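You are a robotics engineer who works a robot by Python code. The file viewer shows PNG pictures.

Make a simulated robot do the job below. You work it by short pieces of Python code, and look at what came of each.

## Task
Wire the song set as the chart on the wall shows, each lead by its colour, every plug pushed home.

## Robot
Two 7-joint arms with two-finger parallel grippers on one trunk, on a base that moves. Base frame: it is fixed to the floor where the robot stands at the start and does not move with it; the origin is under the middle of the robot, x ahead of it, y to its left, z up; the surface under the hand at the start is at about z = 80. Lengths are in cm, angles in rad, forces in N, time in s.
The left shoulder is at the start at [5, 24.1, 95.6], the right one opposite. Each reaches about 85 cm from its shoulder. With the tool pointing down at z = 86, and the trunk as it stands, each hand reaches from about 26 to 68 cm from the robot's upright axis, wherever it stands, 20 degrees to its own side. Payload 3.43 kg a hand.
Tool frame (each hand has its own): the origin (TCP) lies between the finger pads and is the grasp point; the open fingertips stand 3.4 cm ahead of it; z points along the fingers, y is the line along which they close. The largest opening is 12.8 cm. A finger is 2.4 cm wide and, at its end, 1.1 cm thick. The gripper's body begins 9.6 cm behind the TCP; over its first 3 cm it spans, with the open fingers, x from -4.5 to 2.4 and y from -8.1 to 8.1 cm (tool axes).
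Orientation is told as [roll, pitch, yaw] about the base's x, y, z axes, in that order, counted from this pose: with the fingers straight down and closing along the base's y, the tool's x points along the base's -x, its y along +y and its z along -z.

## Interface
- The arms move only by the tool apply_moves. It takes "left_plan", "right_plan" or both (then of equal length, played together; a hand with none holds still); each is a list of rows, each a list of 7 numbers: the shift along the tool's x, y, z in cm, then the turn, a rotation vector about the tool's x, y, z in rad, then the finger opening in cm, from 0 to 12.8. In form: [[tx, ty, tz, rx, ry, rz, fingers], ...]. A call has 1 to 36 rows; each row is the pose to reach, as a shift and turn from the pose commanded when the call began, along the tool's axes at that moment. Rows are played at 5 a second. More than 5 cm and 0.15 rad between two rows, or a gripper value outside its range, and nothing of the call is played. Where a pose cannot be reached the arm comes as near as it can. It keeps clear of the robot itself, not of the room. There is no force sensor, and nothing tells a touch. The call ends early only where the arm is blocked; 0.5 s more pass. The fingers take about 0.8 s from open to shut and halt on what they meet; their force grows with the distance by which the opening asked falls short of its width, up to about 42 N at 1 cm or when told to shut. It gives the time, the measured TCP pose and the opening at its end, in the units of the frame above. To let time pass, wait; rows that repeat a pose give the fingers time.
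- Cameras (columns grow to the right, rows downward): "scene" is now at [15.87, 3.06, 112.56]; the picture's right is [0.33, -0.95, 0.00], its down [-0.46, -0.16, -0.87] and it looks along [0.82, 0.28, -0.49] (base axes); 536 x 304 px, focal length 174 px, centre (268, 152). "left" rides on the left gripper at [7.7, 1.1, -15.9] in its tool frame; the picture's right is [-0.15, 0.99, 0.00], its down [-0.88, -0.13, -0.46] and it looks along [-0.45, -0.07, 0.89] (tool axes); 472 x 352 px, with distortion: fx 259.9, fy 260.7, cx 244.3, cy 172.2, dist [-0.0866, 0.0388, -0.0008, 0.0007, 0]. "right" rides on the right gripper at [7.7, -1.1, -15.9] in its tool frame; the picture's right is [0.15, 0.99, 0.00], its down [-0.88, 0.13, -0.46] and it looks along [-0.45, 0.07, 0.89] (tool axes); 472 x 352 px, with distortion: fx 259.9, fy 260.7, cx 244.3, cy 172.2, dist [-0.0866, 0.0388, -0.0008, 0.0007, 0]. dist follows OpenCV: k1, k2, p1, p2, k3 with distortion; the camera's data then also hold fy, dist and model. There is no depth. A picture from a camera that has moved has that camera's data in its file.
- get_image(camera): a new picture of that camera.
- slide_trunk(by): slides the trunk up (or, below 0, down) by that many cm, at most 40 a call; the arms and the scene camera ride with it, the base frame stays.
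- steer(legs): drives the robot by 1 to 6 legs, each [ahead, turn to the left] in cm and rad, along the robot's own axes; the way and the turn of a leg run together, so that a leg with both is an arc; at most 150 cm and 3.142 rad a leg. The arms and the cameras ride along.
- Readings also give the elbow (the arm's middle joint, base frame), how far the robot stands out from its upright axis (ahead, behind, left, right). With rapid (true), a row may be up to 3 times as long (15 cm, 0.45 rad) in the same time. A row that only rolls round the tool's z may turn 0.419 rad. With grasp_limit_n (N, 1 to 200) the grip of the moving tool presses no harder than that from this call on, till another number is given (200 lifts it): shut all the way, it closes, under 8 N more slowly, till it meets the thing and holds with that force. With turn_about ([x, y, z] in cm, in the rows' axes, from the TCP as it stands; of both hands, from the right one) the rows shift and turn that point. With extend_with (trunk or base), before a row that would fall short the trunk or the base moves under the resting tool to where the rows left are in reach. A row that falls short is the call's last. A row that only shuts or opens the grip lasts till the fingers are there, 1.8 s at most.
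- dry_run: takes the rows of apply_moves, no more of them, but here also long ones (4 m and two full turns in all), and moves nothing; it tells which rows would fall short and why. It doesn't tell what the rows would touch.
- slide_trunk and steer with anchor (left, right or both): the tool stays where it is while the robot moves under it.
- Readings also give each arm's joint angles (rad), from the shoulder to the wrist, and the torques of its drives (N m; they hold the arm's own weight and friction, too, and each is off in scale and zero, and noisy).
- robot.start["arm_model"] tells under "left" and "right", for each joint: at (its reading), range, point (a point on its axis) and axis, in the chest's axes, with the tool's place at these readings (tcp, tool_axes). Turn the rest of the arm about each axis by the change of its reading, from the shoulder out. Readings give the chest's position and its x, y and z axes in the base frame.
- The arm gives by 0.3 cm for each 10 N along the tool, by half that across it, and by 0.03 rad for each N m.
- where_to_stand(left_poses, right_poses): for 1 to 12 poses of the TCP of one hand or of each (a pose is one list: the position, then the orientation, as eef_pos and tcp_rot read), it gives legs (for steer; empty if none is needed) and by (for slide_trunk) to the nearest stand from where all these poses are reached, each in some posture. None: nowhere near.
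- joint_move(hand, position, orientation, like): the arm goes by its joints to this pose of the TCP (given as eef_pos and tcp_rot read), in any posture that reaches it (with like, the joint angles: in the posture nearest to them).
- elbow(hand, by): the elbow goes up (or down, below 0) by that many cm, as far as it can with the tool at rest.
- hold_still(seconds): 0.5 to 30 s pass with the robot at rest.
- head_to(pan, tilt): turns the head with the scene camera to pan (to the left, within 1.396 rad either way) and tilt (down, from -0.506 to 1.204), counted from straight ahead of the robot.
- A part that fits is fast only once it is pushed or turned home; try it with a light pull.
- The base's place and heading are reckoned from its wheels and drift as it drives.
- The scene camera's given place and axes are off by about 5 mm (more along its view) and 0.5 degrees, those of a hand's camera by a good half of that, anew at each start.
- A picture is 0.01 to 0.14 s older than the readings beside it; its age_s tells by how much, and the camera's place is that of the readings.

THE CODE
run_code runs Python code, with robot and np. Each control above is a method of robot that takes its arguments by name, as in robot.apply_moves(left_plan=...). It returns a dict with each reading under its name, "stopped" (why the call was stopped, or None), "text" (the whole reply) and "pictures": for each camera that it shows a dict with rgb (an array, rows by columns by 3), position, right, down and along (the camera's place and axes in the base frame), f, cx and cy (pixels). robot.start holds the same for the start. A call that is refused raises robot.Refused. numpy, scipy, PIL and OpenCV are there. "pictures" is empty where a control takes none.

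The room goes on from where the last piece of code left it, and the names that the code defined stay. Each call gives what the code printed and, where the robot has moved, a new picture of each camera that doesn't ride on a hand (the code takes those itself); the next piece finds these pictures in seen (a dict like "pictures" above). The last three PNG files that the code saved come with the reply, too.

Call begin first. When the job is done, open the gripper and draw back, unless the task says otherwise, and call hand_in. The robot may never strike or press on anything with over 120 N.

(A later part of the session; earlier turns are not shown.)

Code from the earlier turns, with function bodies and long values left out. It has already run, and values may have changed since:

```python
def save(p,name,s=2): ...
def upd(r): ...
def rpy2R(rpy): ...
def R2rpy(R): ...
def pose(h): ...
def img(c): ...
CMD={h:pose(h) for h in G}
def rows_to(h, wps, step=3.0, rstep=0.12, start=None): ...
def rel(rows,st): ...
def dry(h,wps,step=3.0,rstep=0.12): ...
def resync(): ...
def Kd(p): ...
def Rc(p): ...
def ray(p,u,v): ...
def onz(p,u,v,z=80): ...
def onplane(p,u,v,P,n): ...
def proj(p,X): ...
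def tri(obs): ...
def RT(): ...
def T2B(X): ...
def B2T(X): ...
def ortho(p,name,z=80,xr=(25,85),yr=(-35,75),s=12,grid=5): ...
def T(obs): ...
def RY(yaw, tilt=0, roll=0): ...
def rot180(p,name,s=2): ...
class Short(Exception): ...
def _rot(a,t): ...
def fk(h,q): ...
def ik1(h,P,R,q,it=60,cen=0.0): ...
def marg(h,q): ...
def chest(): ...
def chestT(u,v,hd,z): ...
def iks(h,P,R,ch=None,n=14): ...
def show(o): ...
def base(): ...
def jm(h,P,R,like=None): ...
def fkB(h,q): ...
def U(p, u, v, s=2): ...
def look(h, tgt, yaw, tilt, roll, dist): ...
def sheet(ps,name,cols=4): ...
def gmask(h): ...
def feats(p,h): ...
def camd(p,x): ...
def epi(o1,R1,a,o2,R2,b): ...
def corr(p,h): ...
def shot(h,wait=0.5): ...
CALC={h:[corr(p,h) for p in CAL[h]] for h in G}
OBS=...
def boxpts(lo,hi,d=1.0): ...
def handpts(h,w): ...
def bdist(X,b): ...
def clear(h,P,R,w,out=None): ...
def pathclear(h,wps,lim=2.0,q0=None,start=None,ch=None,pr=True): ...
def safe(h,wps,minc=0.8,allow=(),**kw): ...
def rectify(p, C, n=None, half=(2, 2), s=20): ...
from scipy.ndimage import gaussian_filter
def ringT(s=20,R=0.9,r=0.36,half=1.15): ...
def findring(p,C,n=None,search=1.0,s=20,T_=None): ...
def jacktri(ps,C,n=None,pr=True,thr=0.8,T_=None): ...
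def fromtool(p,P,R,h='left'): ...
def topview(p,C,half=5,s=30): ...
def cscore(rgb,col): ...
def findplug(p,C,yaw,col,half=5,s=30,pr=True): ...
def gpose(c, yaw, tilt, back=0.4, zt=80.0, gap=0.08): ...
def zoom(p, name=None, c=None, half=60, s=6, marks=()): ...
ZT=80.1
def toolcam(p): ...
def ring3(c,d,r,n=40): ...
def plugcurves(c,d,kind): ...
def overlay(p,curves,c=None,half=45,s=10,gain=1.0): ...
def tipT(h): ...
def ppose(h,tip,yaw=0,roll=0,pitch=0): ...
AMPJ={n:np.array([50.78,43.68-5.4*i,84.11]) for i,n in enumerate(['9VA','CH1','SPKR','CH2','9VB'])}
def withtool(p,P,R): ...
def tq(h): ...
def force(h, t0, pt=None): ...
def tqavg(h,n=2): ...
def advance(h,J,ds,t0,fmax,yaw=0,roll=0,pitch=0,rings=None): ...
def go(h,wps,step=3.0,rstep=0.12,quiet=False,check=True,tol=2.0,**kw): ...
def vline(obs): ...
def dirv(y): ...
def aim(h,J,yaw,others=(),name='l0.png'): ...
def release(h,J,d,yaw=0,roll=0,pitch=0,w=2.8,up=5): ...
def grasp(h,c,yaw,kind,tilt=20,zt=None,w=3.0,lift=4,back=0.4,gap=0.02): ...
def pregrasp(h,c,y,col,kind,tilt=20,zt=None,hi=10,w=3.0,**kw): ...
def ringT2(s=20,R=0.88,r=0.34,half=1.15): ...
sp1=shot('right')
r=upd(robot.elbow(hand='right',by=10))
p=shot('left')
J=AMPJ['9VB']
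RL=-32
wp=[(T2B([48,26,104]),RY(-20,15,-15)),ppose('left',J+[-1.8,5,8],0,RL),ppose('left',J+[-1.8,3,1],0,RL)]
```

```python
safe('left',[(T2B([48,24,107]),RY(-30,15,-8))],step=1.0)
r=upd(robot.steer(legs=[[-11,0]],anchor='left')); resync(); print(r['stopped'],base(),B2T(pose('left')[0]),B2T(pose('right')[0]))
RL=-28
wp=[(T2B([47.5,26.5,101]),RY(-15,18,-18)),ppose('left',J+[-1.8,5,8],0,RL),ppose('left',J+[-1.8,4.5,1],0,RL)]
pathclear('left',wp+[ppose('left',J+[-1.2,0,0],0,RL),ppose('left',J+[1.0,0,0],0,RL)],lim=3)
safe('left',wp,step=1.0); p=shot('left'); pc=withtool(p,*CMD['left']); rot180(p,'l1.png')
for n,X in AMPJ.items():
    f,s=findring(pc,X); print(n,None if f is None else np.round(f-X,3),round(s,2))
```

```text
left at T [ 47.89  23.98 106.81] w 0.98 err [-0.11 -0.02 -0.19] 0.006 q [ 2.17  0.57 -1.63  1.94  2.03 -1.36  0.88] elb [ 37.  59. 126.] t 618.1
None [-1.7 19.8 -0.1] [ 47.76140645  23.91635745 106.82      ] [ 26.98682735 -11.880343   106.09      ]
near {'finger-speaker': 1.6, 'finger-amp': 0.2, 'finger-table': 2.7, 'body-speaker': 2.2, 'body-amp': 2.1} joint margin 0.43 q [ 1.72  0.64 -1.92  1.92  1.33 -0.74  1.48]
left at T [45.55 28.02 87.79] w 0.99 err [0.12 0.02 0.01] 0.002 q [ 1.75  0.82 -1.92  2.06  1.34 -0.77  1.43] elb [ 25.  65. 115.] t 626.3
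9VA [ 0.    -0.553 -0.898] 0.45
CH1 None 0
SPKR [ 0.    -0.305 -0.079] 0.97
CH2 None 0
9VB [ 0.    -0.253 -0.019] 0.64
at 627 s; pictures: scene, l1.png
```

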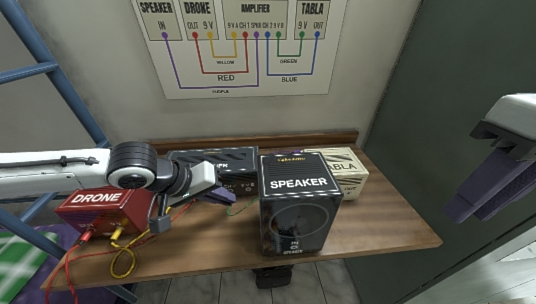

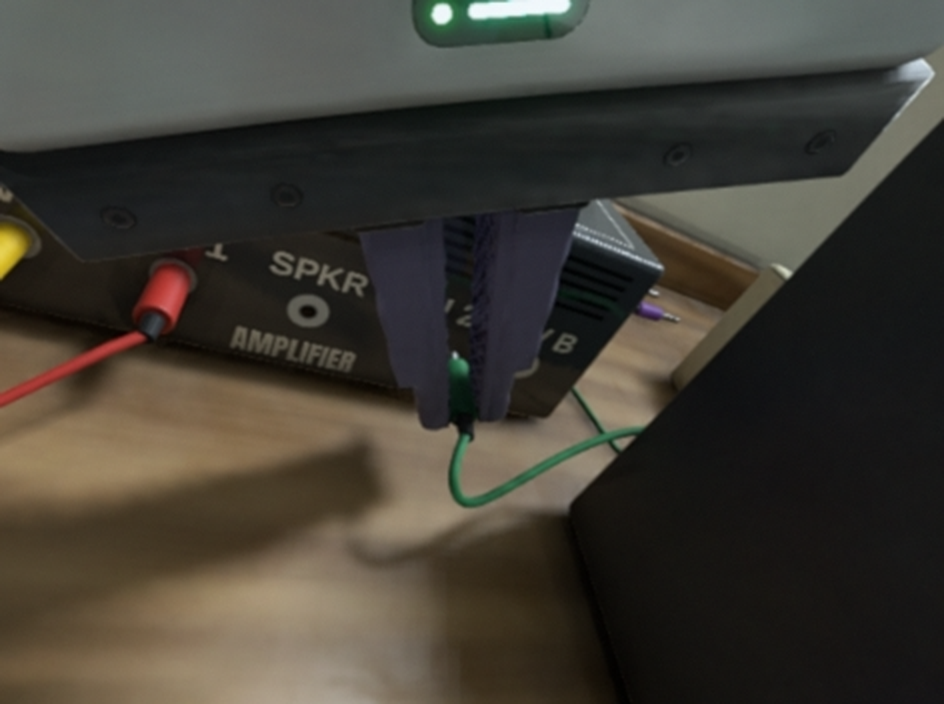

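```python
V=[p]
for tip,r_,pt in [(J+[-1.8,7.5,7],-5,-12),(J+[-1.5,8,0.5],-5,5),(J+[-1.2,0.5,0.3],RL,0)]:
    safe('left',[ppose('left',tip,0,r_,pt)],step=1.5); V.append(shot('left'))
for n in ['SPKR','CH2','9VB']:
    print(n,AMPJ[n]); jacktri(V,AMPJ[n]); jacktri([withtool(q,*q['tool']) for q in V],AMPJ[n])
safe('left',[ppose('left',J+[-0.6,-0.2,0],0,RL)],step=1.0,minc=0.5)
p=aim('left',J+[0,-0.2,0],0,[AMPJ['SPKR']+[0,-0.2,0],AMPJ['CH2']+[0,-0.2,0]])
```

```text
left at T [46.26 29.9  94.86] w 0.99 err [ 0.12 -0.    0.07] 0.002 q [ 1.97  0.55 -1.87  1.76  1.8  -1.3   1.15] elb [ 29.  58. 121.] t 628.3
left at T [45.59 30.4  87.42] w 0.99 err [0.11 0.08 0.12] 0.007 q [ 1.91  0.6  -2.04  2.08  1.22 -1.08  1.61] elb [ 29.  60. 119.] t 630.3
left at T [46.26 24.05 87.14] w 0.99 err [0.23 0.05 0.06] 0.008 q [ 1.76  0.68 -1.94  2.    1.3  -0.74  1.54] elb [ 29.  62. 115.] t 632.2
SPKR [50.78 32.88 84.11]
[51.51 32.54 83.69] [0.08, 0.02, 0.08] [0.97, 0.98, 0.64, 0.98]
[51.18 32.55 83.86] [0.02, 0.04, 0.04] [0.97, 0.98, 0.64, 0.97]
CH2 [50.78 27.48 84.11]
few [0.35, 0, 0, 0.96]
few [0.35, 0, 0.41, 0.96]
9VB [50.78 22.08 84.11]
[51.56 21.39 83.66] [0.03, 0.03] [0.64, 0.96, 0.98, 0.41]
[51.24 21.61 83.96] [0.05, 0.05] [0.63, 0.96, 0.98, 0.41]
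  near {'finger-speaker': 1.6, 'finger-amp': 1.8}
left at T [46.75 23.2  86.9 ] w 0.99 err [ 0.12 -0.1   0.12] 0.005 q [ 1.75  0.65 -1.93  1.96  1.3  -0.74  1.54] elb [ 29.  61. 115.] t 633.3
ring [ 0.    -0.141 -0.055] 0.36
ring [ 0.    -0.19  -0.058] 0.98
ring [ 0.    -0.173 -0.054] 0.97
at 634 s; pictures: scene, l0.png, l1.png
```

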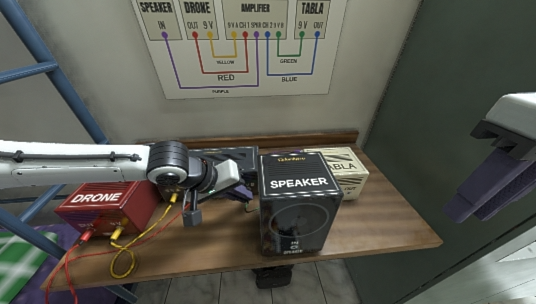

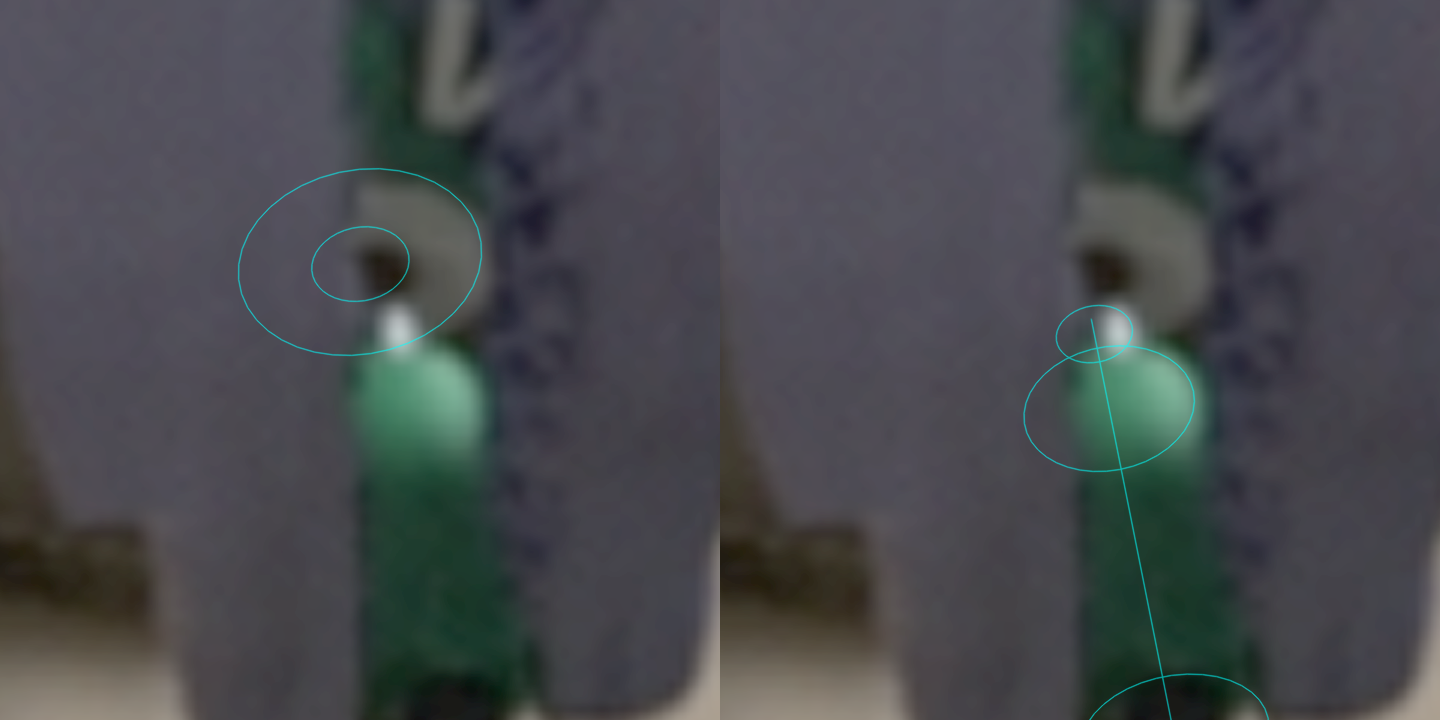

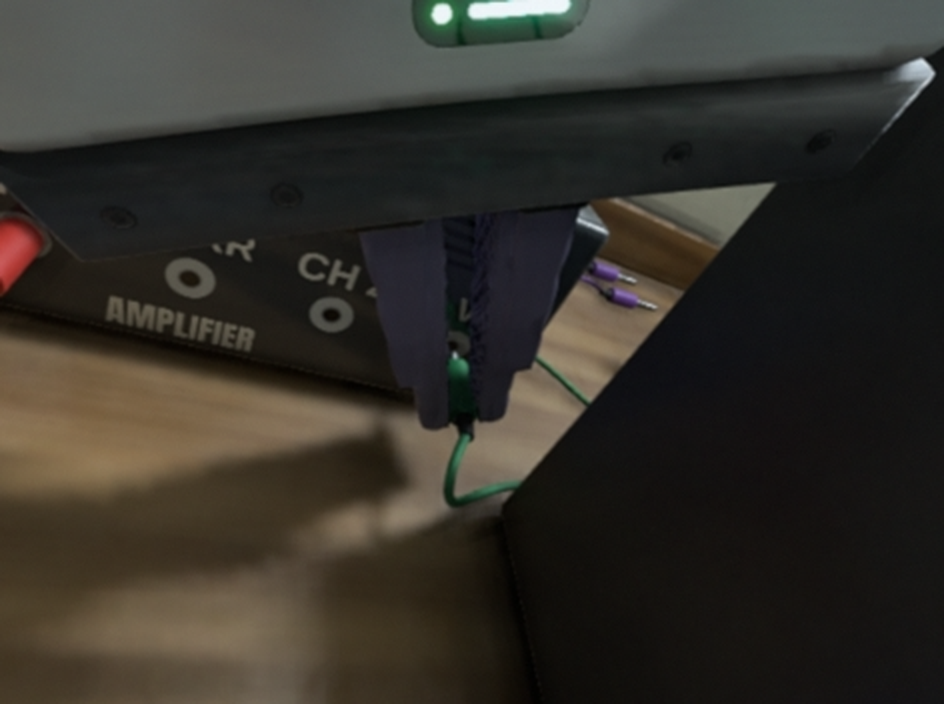

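```python
def probe(h,J,yaw=0,roll=0,off=(0,1.5,0),d0=-0.3,d1=0.9):
    a=dirv(yaw); Q=J+np.array(off)
    go(h,[ppose(h,Q+(d0-0.3)*a,yaw,roll)],quiet=True,step=1.0); go(h,[ppose(h,Q+(d0-0.1)*a,yaw,roll)],quiet=True); t0=tqavg(h,2); L=[]
    for d in np.arange(d0,d1,0.1):
        go(h,[ppose(h,Q+d*a,yaw,roll)],quiet=True); f=0
        for k in range(2): upd(robot.hold_still(seconds=0.5)); f+=-force(h,t0)@a/2
        L.append((round(float(d),2),round(float(f),1)))
        if f>3.0: break
    go(h,[ppose(h,Q+(d-0.7)*a,yaw,roll)],quiet=True); dc=d-f/16; print(L,'contact at %.2f'%dc); return dc
J=AMPJ['9VB']+[0,-0.37,-0.06]
dc=probe('left',J,0,RL)
```

```text
[(-0.3, 0.2), (-0.2, 0.3), (-0.1, 0.1), (0.0, 0.1), (0.1, 0.1), (0.2, 1.4), (0.3, 2.5), (0.4, 4.1)] contact at 0.15
at 648 s; pictures: scene
```

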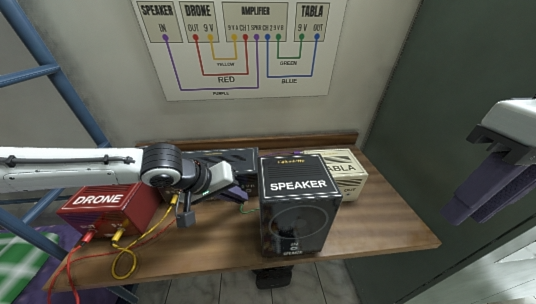

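```python
J=np.array([50.85,21.68,84.0])
go('left',[ppose('left',J+[-0.6,0,0],0,RL)],step=0.7)
p=aim('left',J,0,[J+[0,5.4,0],J+[0,10.8,0]])
```

```text
left at T [46.85 22.96 86.59] w 0.99 err [ 0.15 -0.14 -0.08] 0.004 q [ 1.72  0.64 -1.93  1.96  1.27 -0.74  1.56] elb [ 29.  61. 115.] t 649.5
ring None 0
ring [0.    0.063 0.144] 0.97
ring [0.    0.052 0.141] 0.97
at 650 s; pictures: scene, l0.png, l1.png
```

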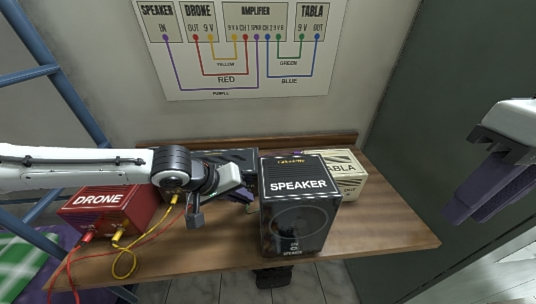

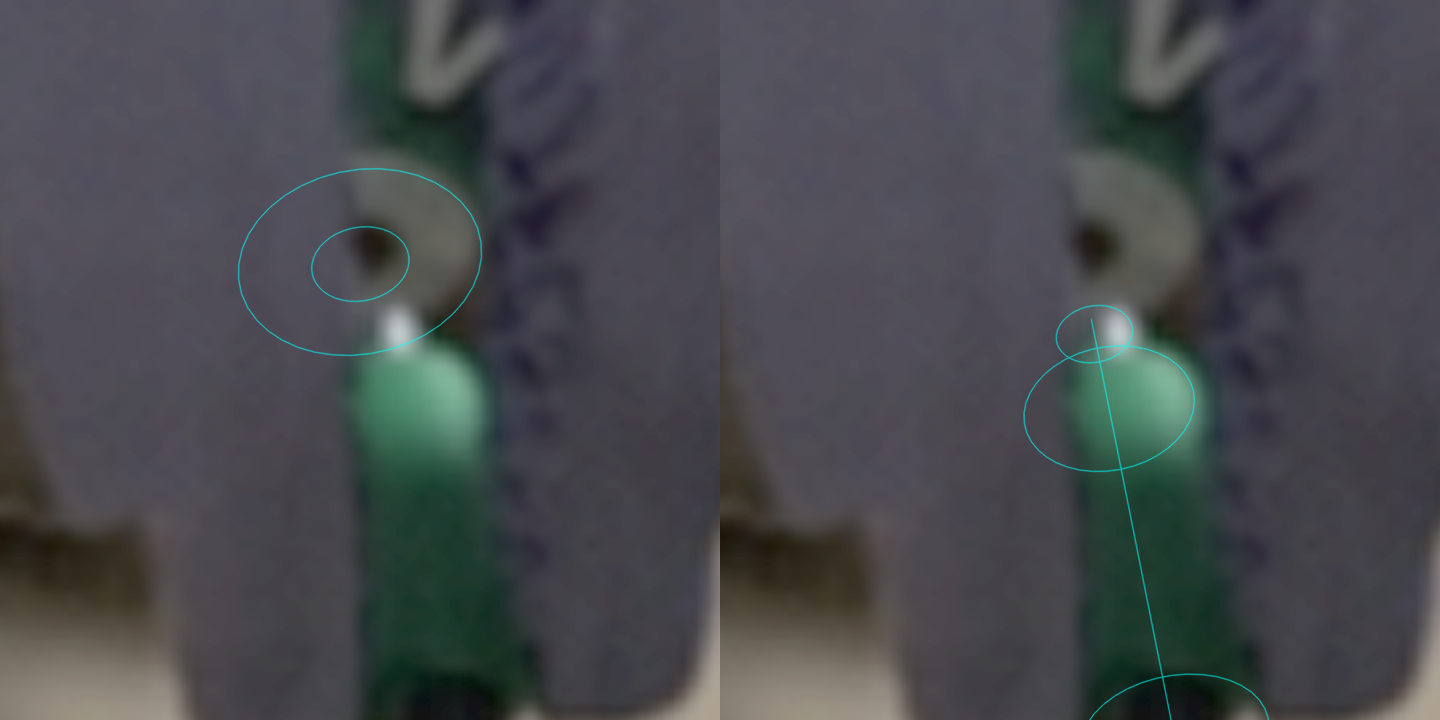

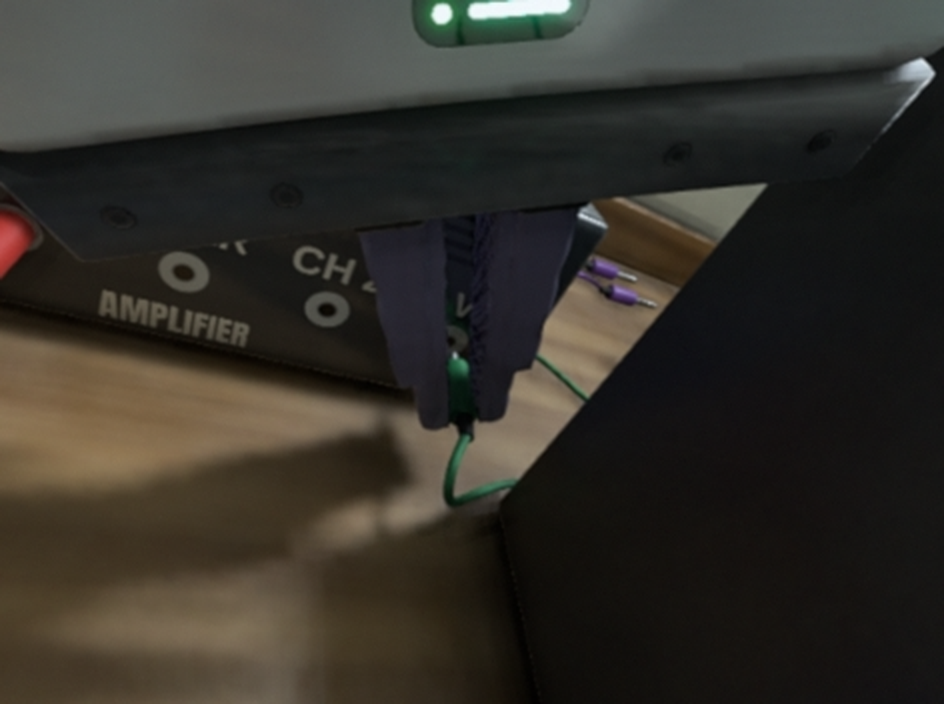

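```python
J=J+[0,0.04,0.09]
go('left',[ppose('left',J+[-0.4,0,0],0,RL)],quiet=True); t0=tqavg('left')
p,d=advance('left',J,[-0.15,0.05,0.2,0.35,0.5,0.65,0.8,0.95],t0,6.5,roll=RL,rings=[J+[0,5.4,0]])
```

```text
-0.15 F [ 0.  -0.1 -0.1] dev [0.06 0.01 0.04] w 0.99  ring [0.03 0.01]
0.05 F [ 0.5 -0.8 -1. ] dev [0.16 0.03 0.14] w 0.99  ring [-0.06  0.02]
0.20 F [-0.7 -0.7  0.1] dev [0.11 0.01 0.07] w 0.99  ring [-0.02  0.07]
0.35 F [-1.8 -1.8 -0.1] dev [ 0.08 -0.13 -0.05] w 0.99  ring [-0.02  0.09]
0.50 F [-2.7 -1.7  0.1] dev [ 0.04 -0.05  0.03] w 0.99  ring [-0.01  0.14]
0.65 F [-3.7 -1.5  0.4] dev [-0.09 -0.06  0.03] w 0.99  ring [0.02 0.24]
0.80 F [-5.1 -0.9  0.5] dev [-0.15  0.01  0.07] w 0.99  ring [0.03 0.27]
0.95 F [-6.3 -0.7  0.5] dev [-0.21 -0.03  0.05] w 0.99  ring [0.04 0.33]
at 659 s; pictures: scene, l0.png
```

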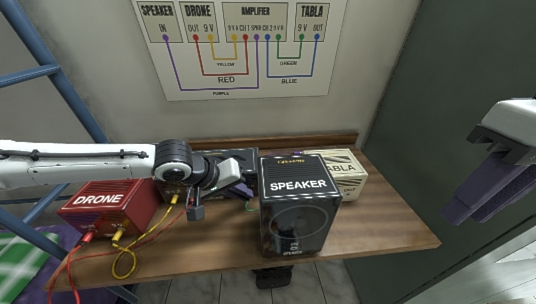

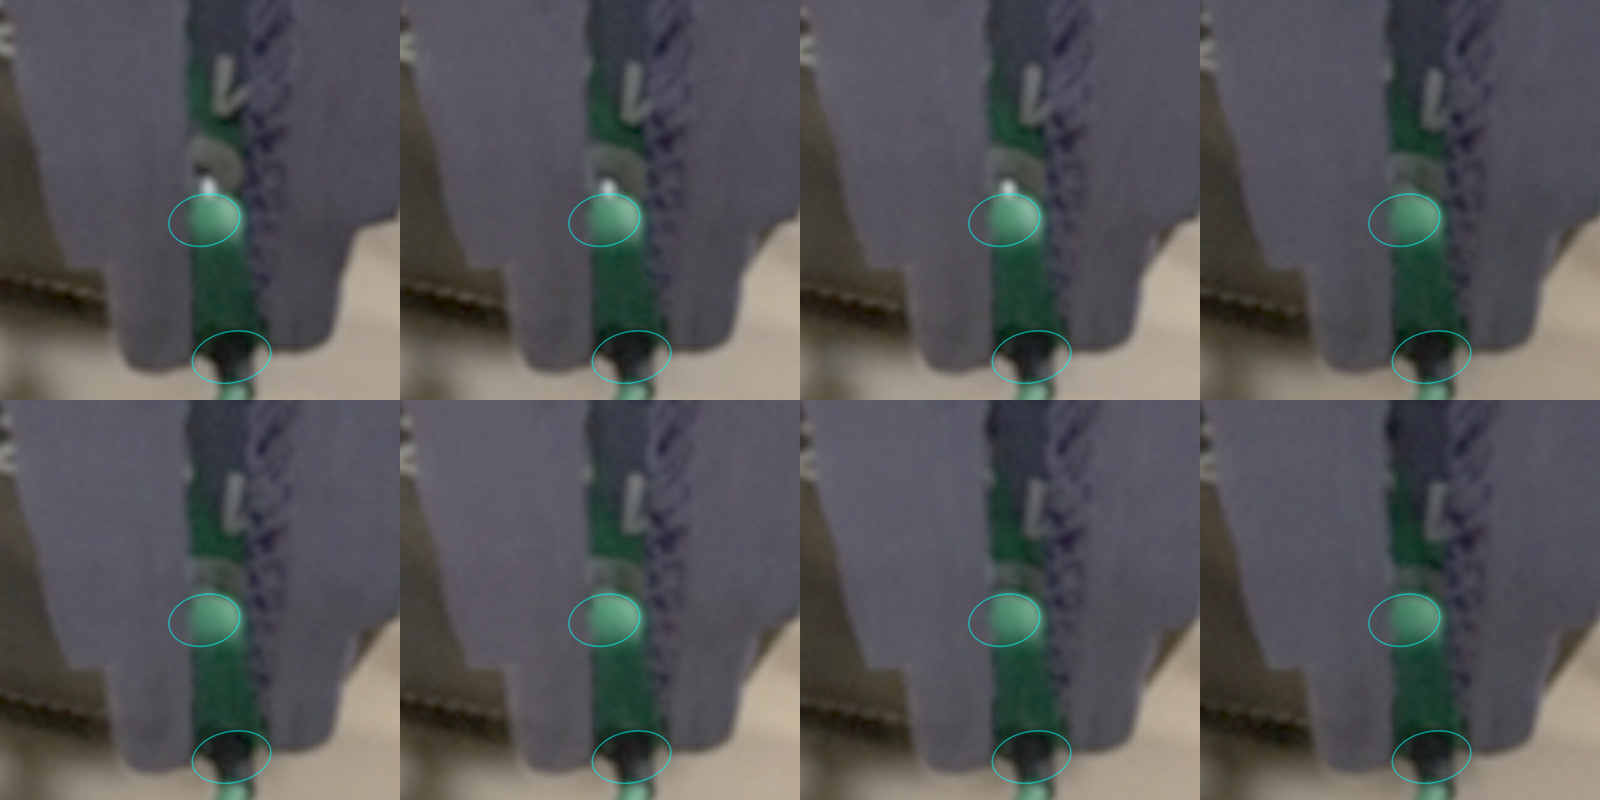

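```python
J=J+[0,-0.03,0]
p,d=advance('left',J,[1.1,1.25,1.4,1.55,1.7,1.85,2.0],t0,13.5,roll=RL,rings=[J+[0,5.4,0]])
```

```text
1.10 F [-6.5  1.   1.2] dev [-0.15 -0.05  0.02] w 0.99  ring [0.04 0.29]
1.25 F [-5.9  0.6  0.6] dev [-0.17 -0.04 -0.05] w 0.99  ring [0.04 0.32]
1.40 F [-7.  -0.   0.8] dev [-0.19 -0.07  0.11] w 0.99  ring [0.04 0.33]
1.55 F [-9.3  0.3  1.4] dev [-0.33 -0.07  0.12] w 0.99  ring [0.07 0.45]
1.70 F [-10.2   0.3   0.2] dev [-0.47 -0.07  0.13] w 0.99  ring [0.1  0.56]
1.85 F [-13.8   1.2   2.7] dev [-0.6 -0.1  0.1] w 0.99  ring [0.14 0.7 ]
at 665 s; pictures: scene, l0.png
```

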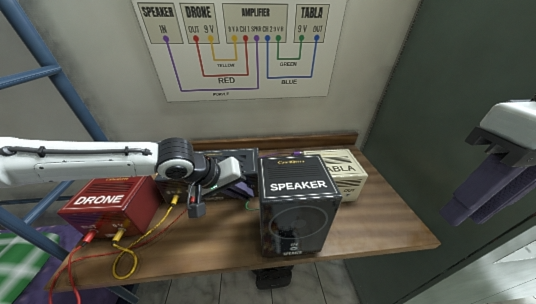

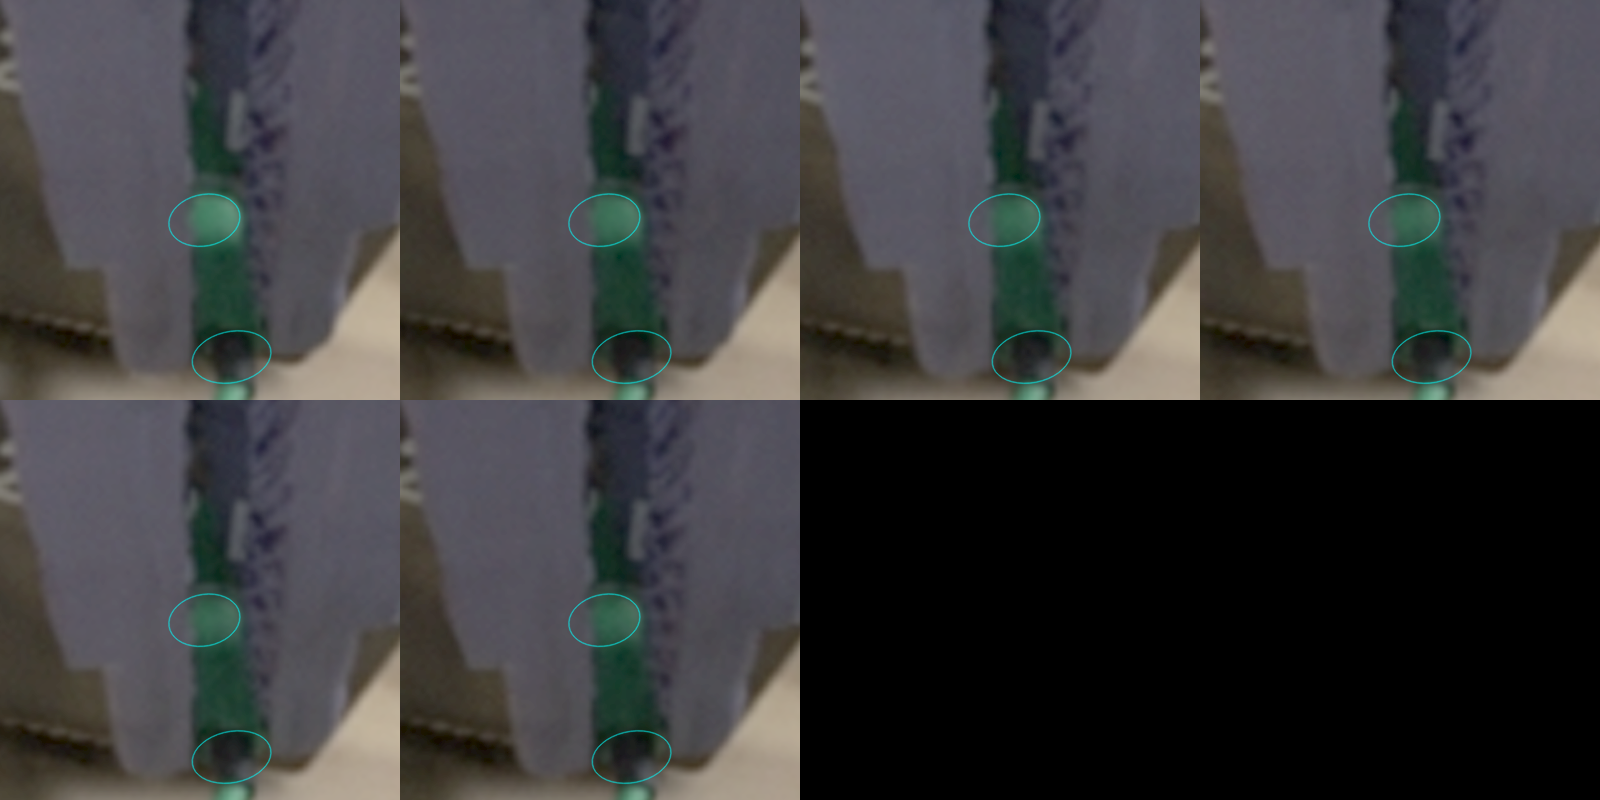

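```python
pr=release('left',J,1.12,0,RL,w=2.4,up=6)
zoom(pr,'l2.png',c=proj(pr,T2B(J))[0],half=70,s=5)
J9B=J.copy()
safe('left',[(T2B([47,28,101]),RY(-10,15,-15),3.0),(T2B([50,20,109]),RY(-60,10),3.0),(T2B([52,12,109]),RY(-70,10),10.0)]); p=shot('left'); rot180(p,'l1.png'); ortho(p,'l0.png',z=80.7,xr=(40,72),yr=(-5,32),s=20)
```

```text
rest F [-2.2 -0.7 -1.4]
left at T [46.35 25.77 91.73] w 2.41 err [-0.02  0.01 -0.01] 0.006 q [ 1.82  0.75 -1.88  2.02  1.43 -0.81  1.44] elb [ 27.  64. 118.] t 667.6
  near {'finger-amp': 1.9}
left at T [ 52.13  11.97 109.07] w 10.02 err [ 0.13 -0.03  0.07] 0.004 q [ 1.98 -0.15 -1.59  0.7   1.95 -1.66 -0.32] elb [ 31.  37. 124.] t 671.8
at 672 s; pictures: scene, l2.png, l1.png, l0.png
```

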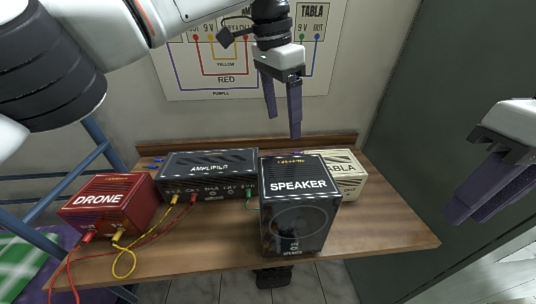

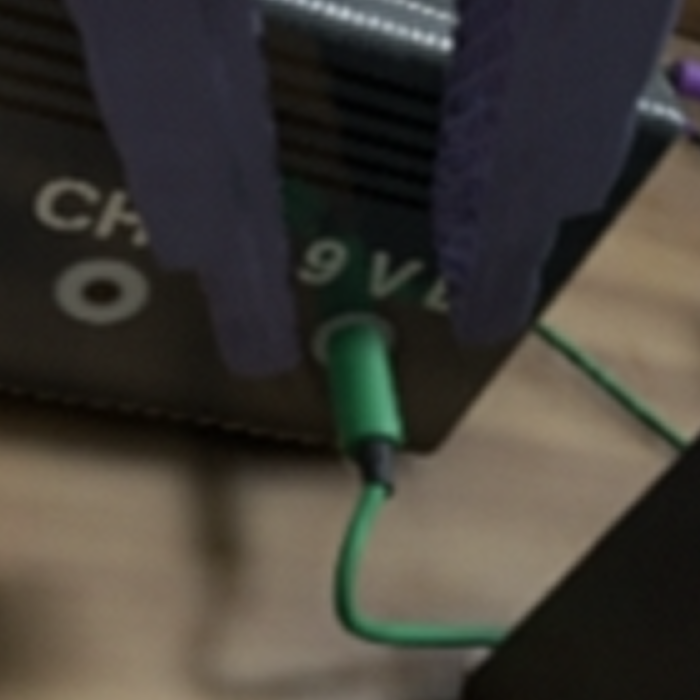

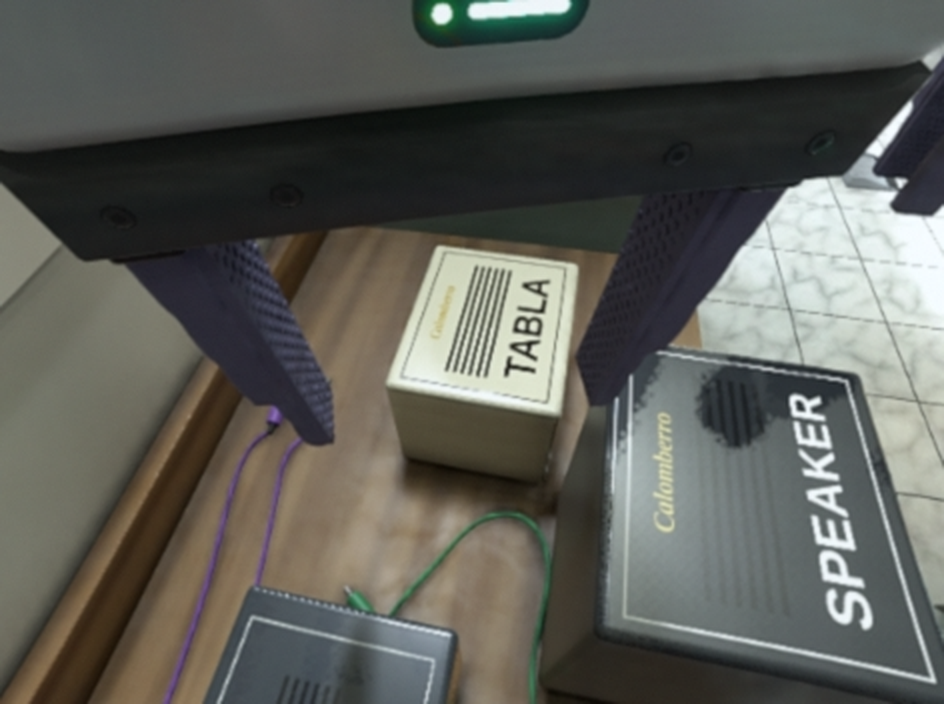

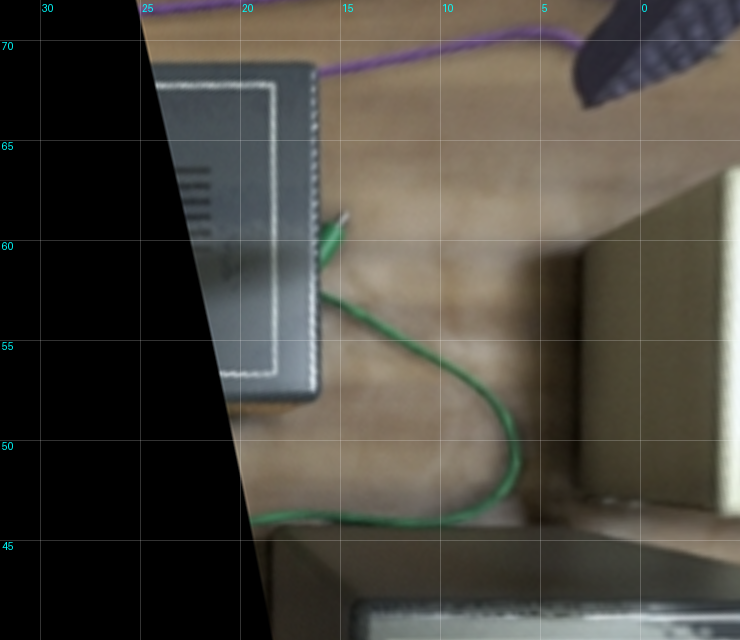

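```python
safe('left',[(T2B([48,26,109]),RY(-40,10),3.0),(T2B([44,40,106]),RY(-30,10),3.0)])
Rp=RY(90,33)
wp=[(T2B([32,-6,102]),RY(40,10),7.0),(T2B([38.2,-5,97]),Rp,7.0),(T2B([38.2,-0.6,86]),Rp,7.0)]
pathclear('right',wp,lim=3); safe('right',wp,step=2); t0=tqavg('right'); vc=None
for v in np.arange(0.2,5,0.3):
    go('right',[(T2B([38.2,v,86]),Rp,7.0)],quiet=True); upd(robot.hold_still(seconds=0.5))
    F=force('right',t0,[-1.2,0,3.4]); vm=B2T(pose('right')[0])[1]; print(round(v,2),np.round(F,1),round(vm,2))
    if vc is None and -F[1]>3: vc=v+F[1]/22
    if np.linalg.norm(F)>19: break
    if vc is not None and (v+F[1]/22)-vc>2.4: break
p=shot('left'); rot180(p,'l1.png')
```

```text
left at T [ 43.95  39.92 106.  ] w 3.06 err [-0.05 -0.08  0.  ] 0.005 q [ 2.13  0.84 -1.72  1.8   1.92 -1.58  0.44] elb [ 22.  65. 123.] t 674.8
near {'finger-speaker': 1.3, 'finger-table': 2.4, 'body-tabla': 1.3} joint margin 0.10 q [ 2.03  1.11 -2.33  1.99  2.17 -0.82 -1.09]
  near {'finger-speaker': 1.3, 'body-tabla': 1.3}
right at T [38.2  -0.64 86.12] w 7.0 err [ 0.   -0.04  0.12] 0.005 q [ 1.88  1.16 -2.14  1.99  2.08 -0.89 -1.03] elb [ 17. -33. 115.] t 679.7
0.2 [ 0.1 -0.2  0.3] 0.22
0.5 [-0.  -0.   0.2] 0.29
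0.8 [-0.1 -0.5 -0. ] 0.73
1.1 [-0.3 -6.6  0.5] 0.64
1.4 [ -0.5 -12.5  -0.2] 0.66
1.7 [ -0.3 -14.6   0.2] 1.02
2.0 [  0.  -14.2   0.3] 1.26
2.3 [ -0.7 -14.    0.3] 1.55
2.6 [ -0.  -14.5   0.6] 1.86
2.9 [ -0.3 -14.6   0.5] 2.24
3.2 [ -0.1 -13.6   0.5] 2.42
3.5 [ -0.2 -12.8  -0. ] 2.76
3.8 [ -0.3 -13.9   0.3] 2.91
4.1 [ -0.1 -13.5   0.2] 3.28
at 696 s; pictures: scene, l1.png
```

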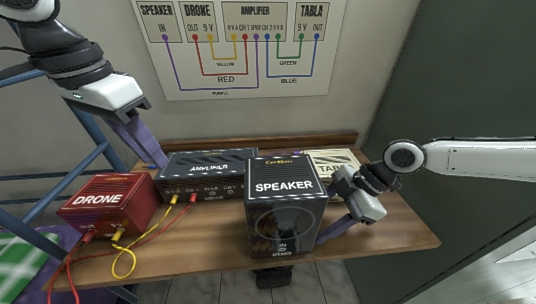

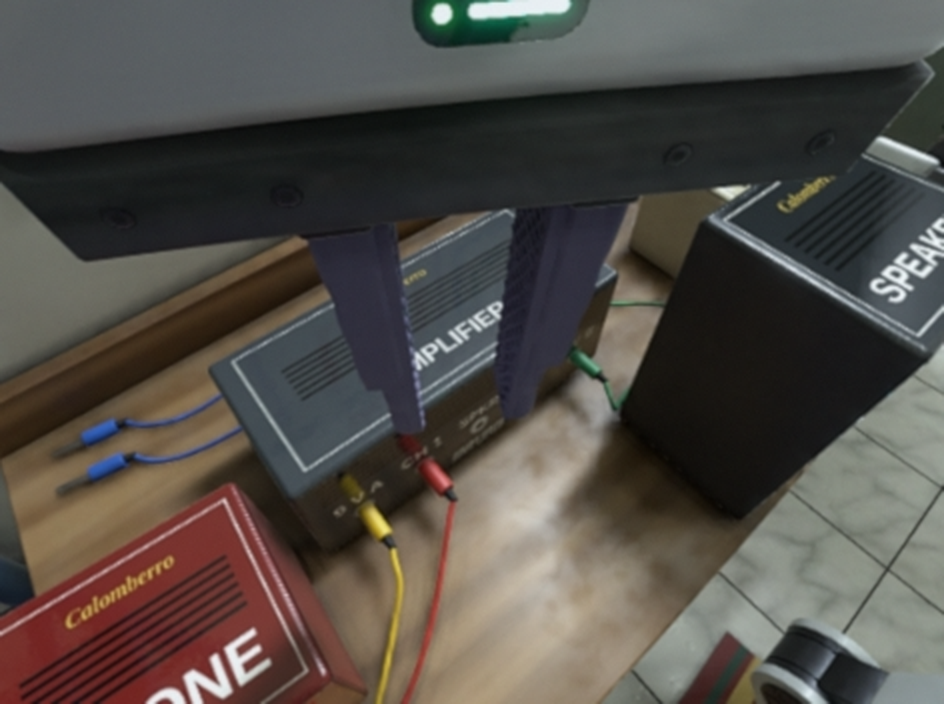

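```python
OBS['speaker']=[[32.7,6.2,80],[45.9,21.4,102.3]]
go('right',[(T2B([38.2,0.5,87]),Rp,7.0),(T2B([38.2,-3,97]),Rp,7.0)],step=2,quiet=True)
safe('right',[(T2B([40,-3,109]),RY(60,10),7.0),(T2B([42,10,112]),RY(58,0),12.8)]); p=shot('right')
ortho(p,'l2.png',z=102.0,xr=(29,50),yr=(1,26),s=24,grid=1)
safe('right',[(T2B([46,10,110]),RY(58,0),3.0)])
b=base(); r=upd(robot.steer(legs=[[float(9.5-b[0]),0]])); resync(); print(r['stopped'],base(),B2T(pose('left')[0]),B2T(pose('right')[0]),B2T(r['left_elbow']))
safe('right',[(T2B([56,11,99]),RY(58,0),3.0)]); pq=shot('right'); rot180(pq,'l1.png'); ortho(pq,'l0.png',z=80.4,xr=(44,68),yr=(0,24),s=30,grid=2)
```

```text
right at T [ 42.06   9.91 112.12] w 12.78 err [ 0.06 -0.09  0.12] 0.004 q [ 2.37  0.37 -1.92  1.48  2.3  -1.64 -0.02] elb [ 25. -14. 132.] t 701.0
right at T [ 45.95   9.9  109.92] w 2.96 err [-0.05 -0.1  -0.08] 0.001 q [ 2.28  0.32 -1.96  1.35  2.25 -1.62 -0.1 ] elb [ 26. -13. 131.] t 702.6
None [ 9.6 19.6 -0.1] [ 55.36663192  39.80059636 106.17      ] [ 57.41845752   9.81049113 109.91      ] [ 33.16834934  65.11952704 123.88      ]
right at T [55.64 10.9  98.94] w 2.96 err [-0.36 -0.1  -0.06] 0.004 q [ 2.17  0.35 -2.03  1.6   2.13 -1.36  0.04] elb [ 40. -14. 128.] t 706.0
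at 707 s; pictures: scene, l2.png, l1.png, l0.png
```

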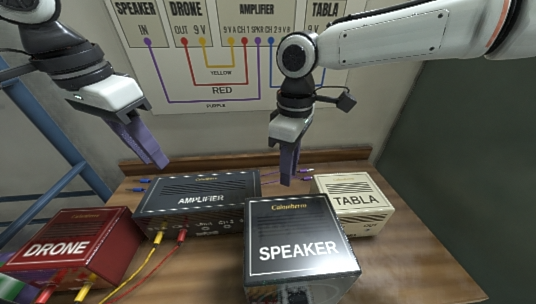

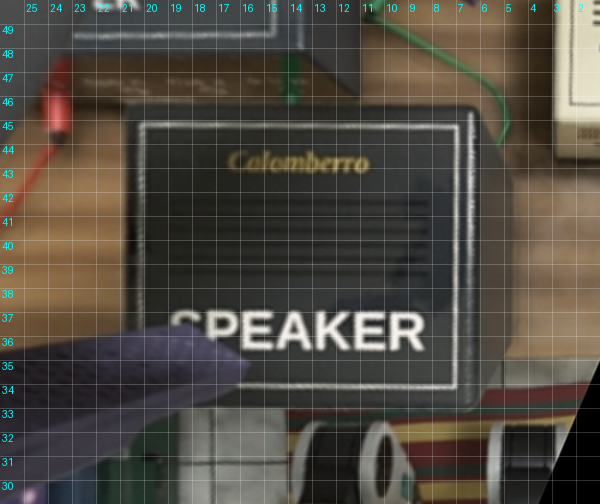

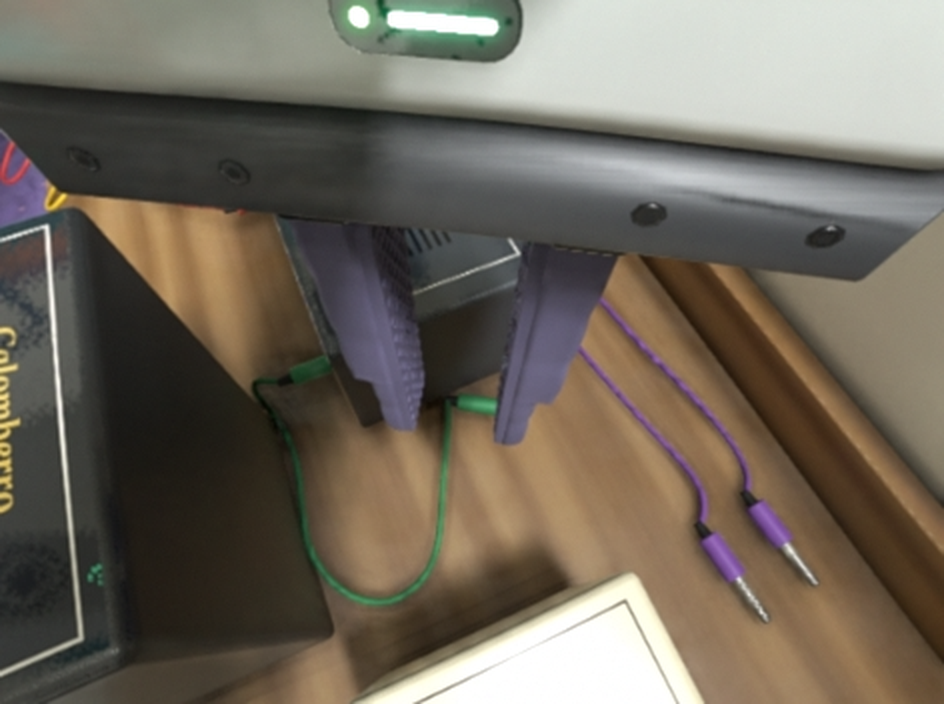

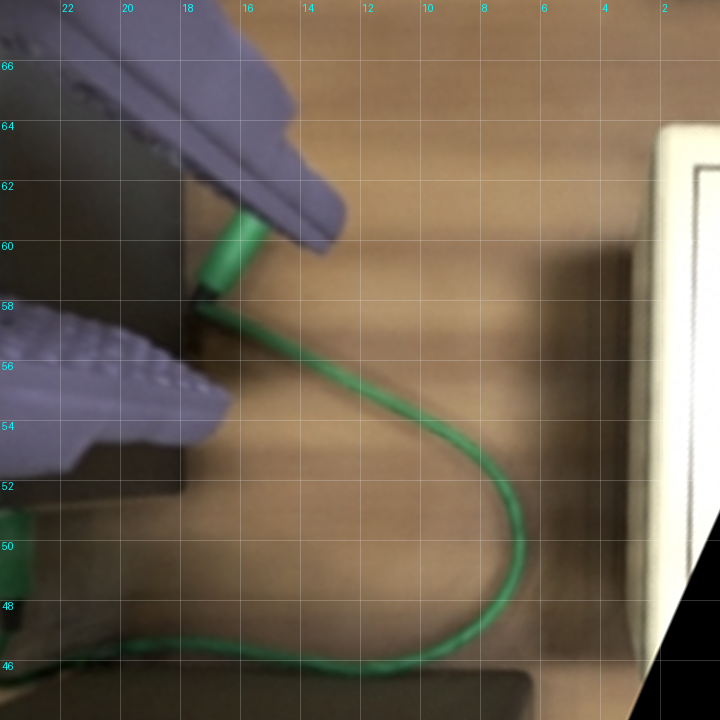

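```python
print('tabla top',T([U(pq,627,601),U(sp1,754,657)]), T([U(pq,627,601),(CALC['right'][9],471-(693-472+0.0),351-(914-704))]))
OBS['tabla']=[[46.8,-13.0,80],[59.7,3.2,92.4]]
Rk=RY(63,0); pk=np.array([55.9,13.5,ZT+3.4])
safe('right',[(T2B(pk+[0,0,10]),Rk,2.0),(T2B(pk+[0,0,1.5]),Rk,2.0)],step=2); p=shot('right'); zoom(p,'l1.png',c=(244,165),half=70,s=5)
go('right',[(T2B(pk+[0,0,0.6]),Rk,2.0)],quiet=True); t0=tqavg('right'); 
for dz in np.arange(0.35,-0.5,-0.1):
    go('right',[(T2B(pk+[0,0,dz]),Rk,2.0)],quiet=True); upd(robot.hold_still(seconds=0.5)); Fz=force('right',t0,[0,0,3.4])[2]; print(round(dz,2),round(Fz,1),end='; ')
    if Fz>2: break
zc=dz+Fz/25; print(zc)
go('right',[(T2B(pk+[0,0,zc+0.03]),Rk,2.0)],quiet=True); p=shot('right'); zoom(p,'l2.png',c=(244,165),half=70,s=5)
```

```text
tabla top (array([57.7,  2.6, 96.8]), [0.21, 0.21]) (array([58.7,  2.2, 94.4]), [0.19, 0.19])
  near {'finger-amp': 1.7, 'finger-table': 1.5, 'body-speaker': 2.0}
right at T [55.67 13.4  84.96] w 1.98 err [-0.23 -0.1  -0.04] 0.003 q [ 1.93  0.24 -2.15  1.61  1.94 -1.1   0.07] elb [ 44. -11. 122.] t 708.8
0.35 -0.3; 0.25 -0.0; 0.15 -0.0; 0.05 0.5; -0.05 -0.5; -0.15 0.5; -0.25 4.9; -0.05484326489172084
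at 719 s; pictures: scene, l1.png, l2.png
```

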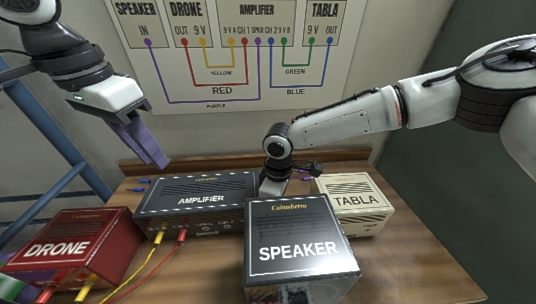

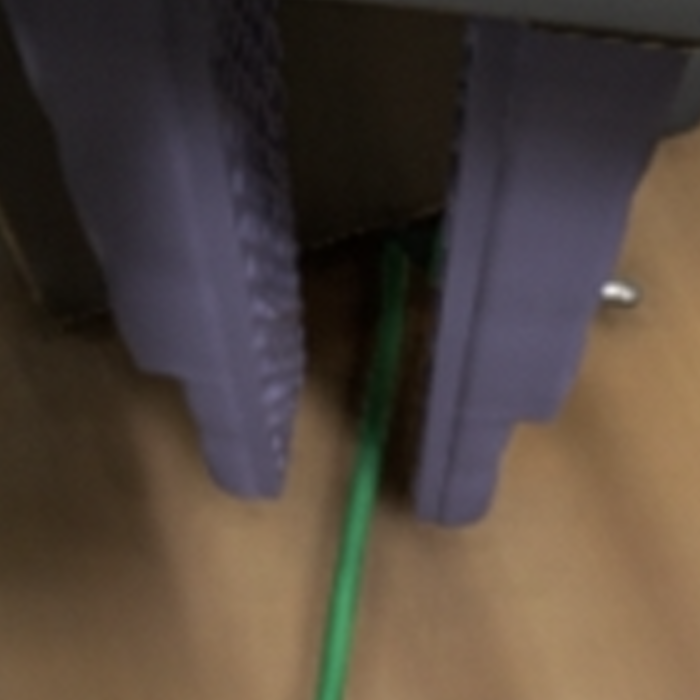

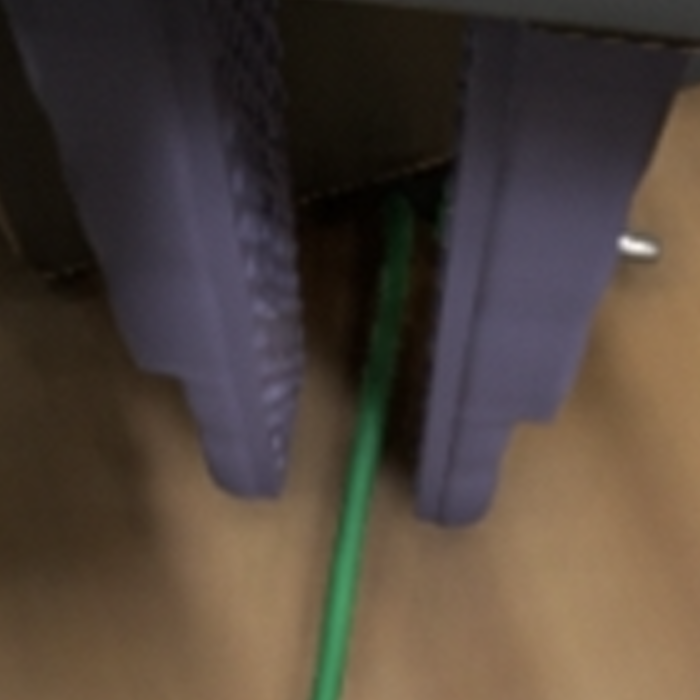

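```python
def sweep(ps,C,zs,half=3.5):
    out=[]
    for z in zs:
        A=[]
        for p in ps:
            g=topview(p,[C[0],C[1],z],half,10)[0].astype(np.float32).mean(2); g=g-gaussian_filter(g,8); A.append((g/np.linalg.norm(g)).ravel())
        A=np.array(A); M=A@A.T; out.append((M.sum()-len(ps))/(len(ps)*(len(ps)-1)))
    k=int(np.argmax(out)); return round(float(zs[k]),2),round(float(out[k]),2)
print('tabla',sweep([CALC['right'][i] for i in (2,3,4,5,7,8)],[52,-4],np.arange(90,97,0.1)))
print('amp',sweep([CALC['left'][i] for i in (2,5,6,7,8,9)],[55,35],np.arange(89,95,0.1)))
print('drone',sweep([CALC['left'][i] for i in (4,9,10,11,12)],[46,57],np.arange(89,95,0.1)))
```

```text
tabla (91.7, 0.75)
amp (91.4, 0.55)
drone (91.8, 0.81)
at 719 s; pictures: none, as the robot has not moved
```

```python
OBS['amp'][1][2]=91.6; OBS['drone'][1][2]=92.0; OBS['tabla'][1][2]=92.2
P,R=CMD['right']
go('right',[(P,R,0.9)]*2,quiet=True); go('right',[(P,R,0.1)]*3,grasp_limit_n=12); upd(robot.hold_still(seconds=0.5))
safe('right',[(P+[0,0,0.7],R,0.1),(T2B([59,9.5,84.4]),R,0.1),(T2B([62,7.0,84.4]),RY(55,0),0.1)],step=0.5,minc=0.4,allow=('finger-table',))
p=shot('right'); rot180(p,'l1.png')
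```

```text
right at T [55.82 13.53 83.4 ] w 0.34 err [-0.08  0.03 -0.08] 0.003 q [ 1.9   0.24 -2.16  1.61  1.91 -1.08  0.08] elb [ 44. -10. 120.] t 721.3
  near {'finger-table': 0.7, 'body-speaker': 2.0}
right at T [62.12  7.01 84.16] w 0.34 err [ 0.12  0.01 -0.24] 0.006 q [ 1.88  0.34 -2.19  1.42  1.97 -1.12 -0.06] elb [ 43. -13. 120.] t 726.5
at 727 s; pictures: scene, l1.png
```

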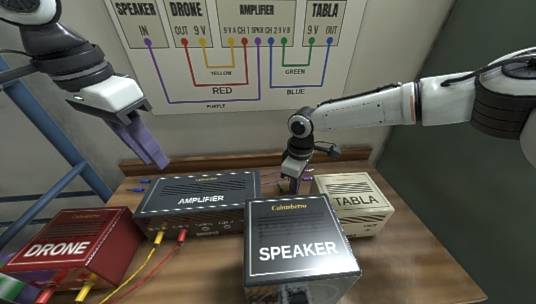

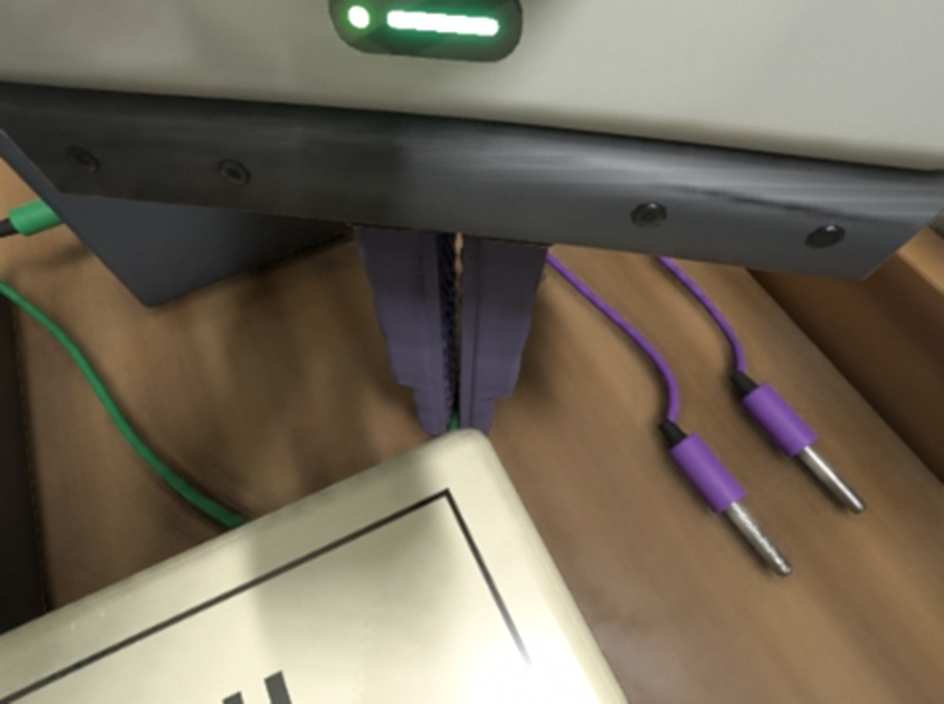

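```python
P,R=CMD['right']
go('right',[(P-[0,0,0.55],R,0.1)],quiet=True); go('right',[(P-[0,0,0.55],R,1.0)]*2+[(P-[0,0,0.55],R,2.5)]*2,quiet=True)
go('right',[(P+[0,0,5],R,2.5)],step=1.0,quiet=True)
safe('right',[(T2B([62,9,98]),RY(55,0),8.0)]); pq=shot('right'); rot180(pq,'l1.png'); ortho(pq,'l0.png',z=80.7,xr=(48,76),yr=(-5,24),s=25,grid=2)
```

```text
right at T [61.85  9.05 97.87] w 8.03 err [-0.15  0.05 -0.13] 0.004 q [ 2.08  0.31 -2.07  1.35  2.12 -1.39 -0.09] elb [ 41. -12. 126.] t 732.4
at 733 s; pictures: scene, l1.png, l0.png
```

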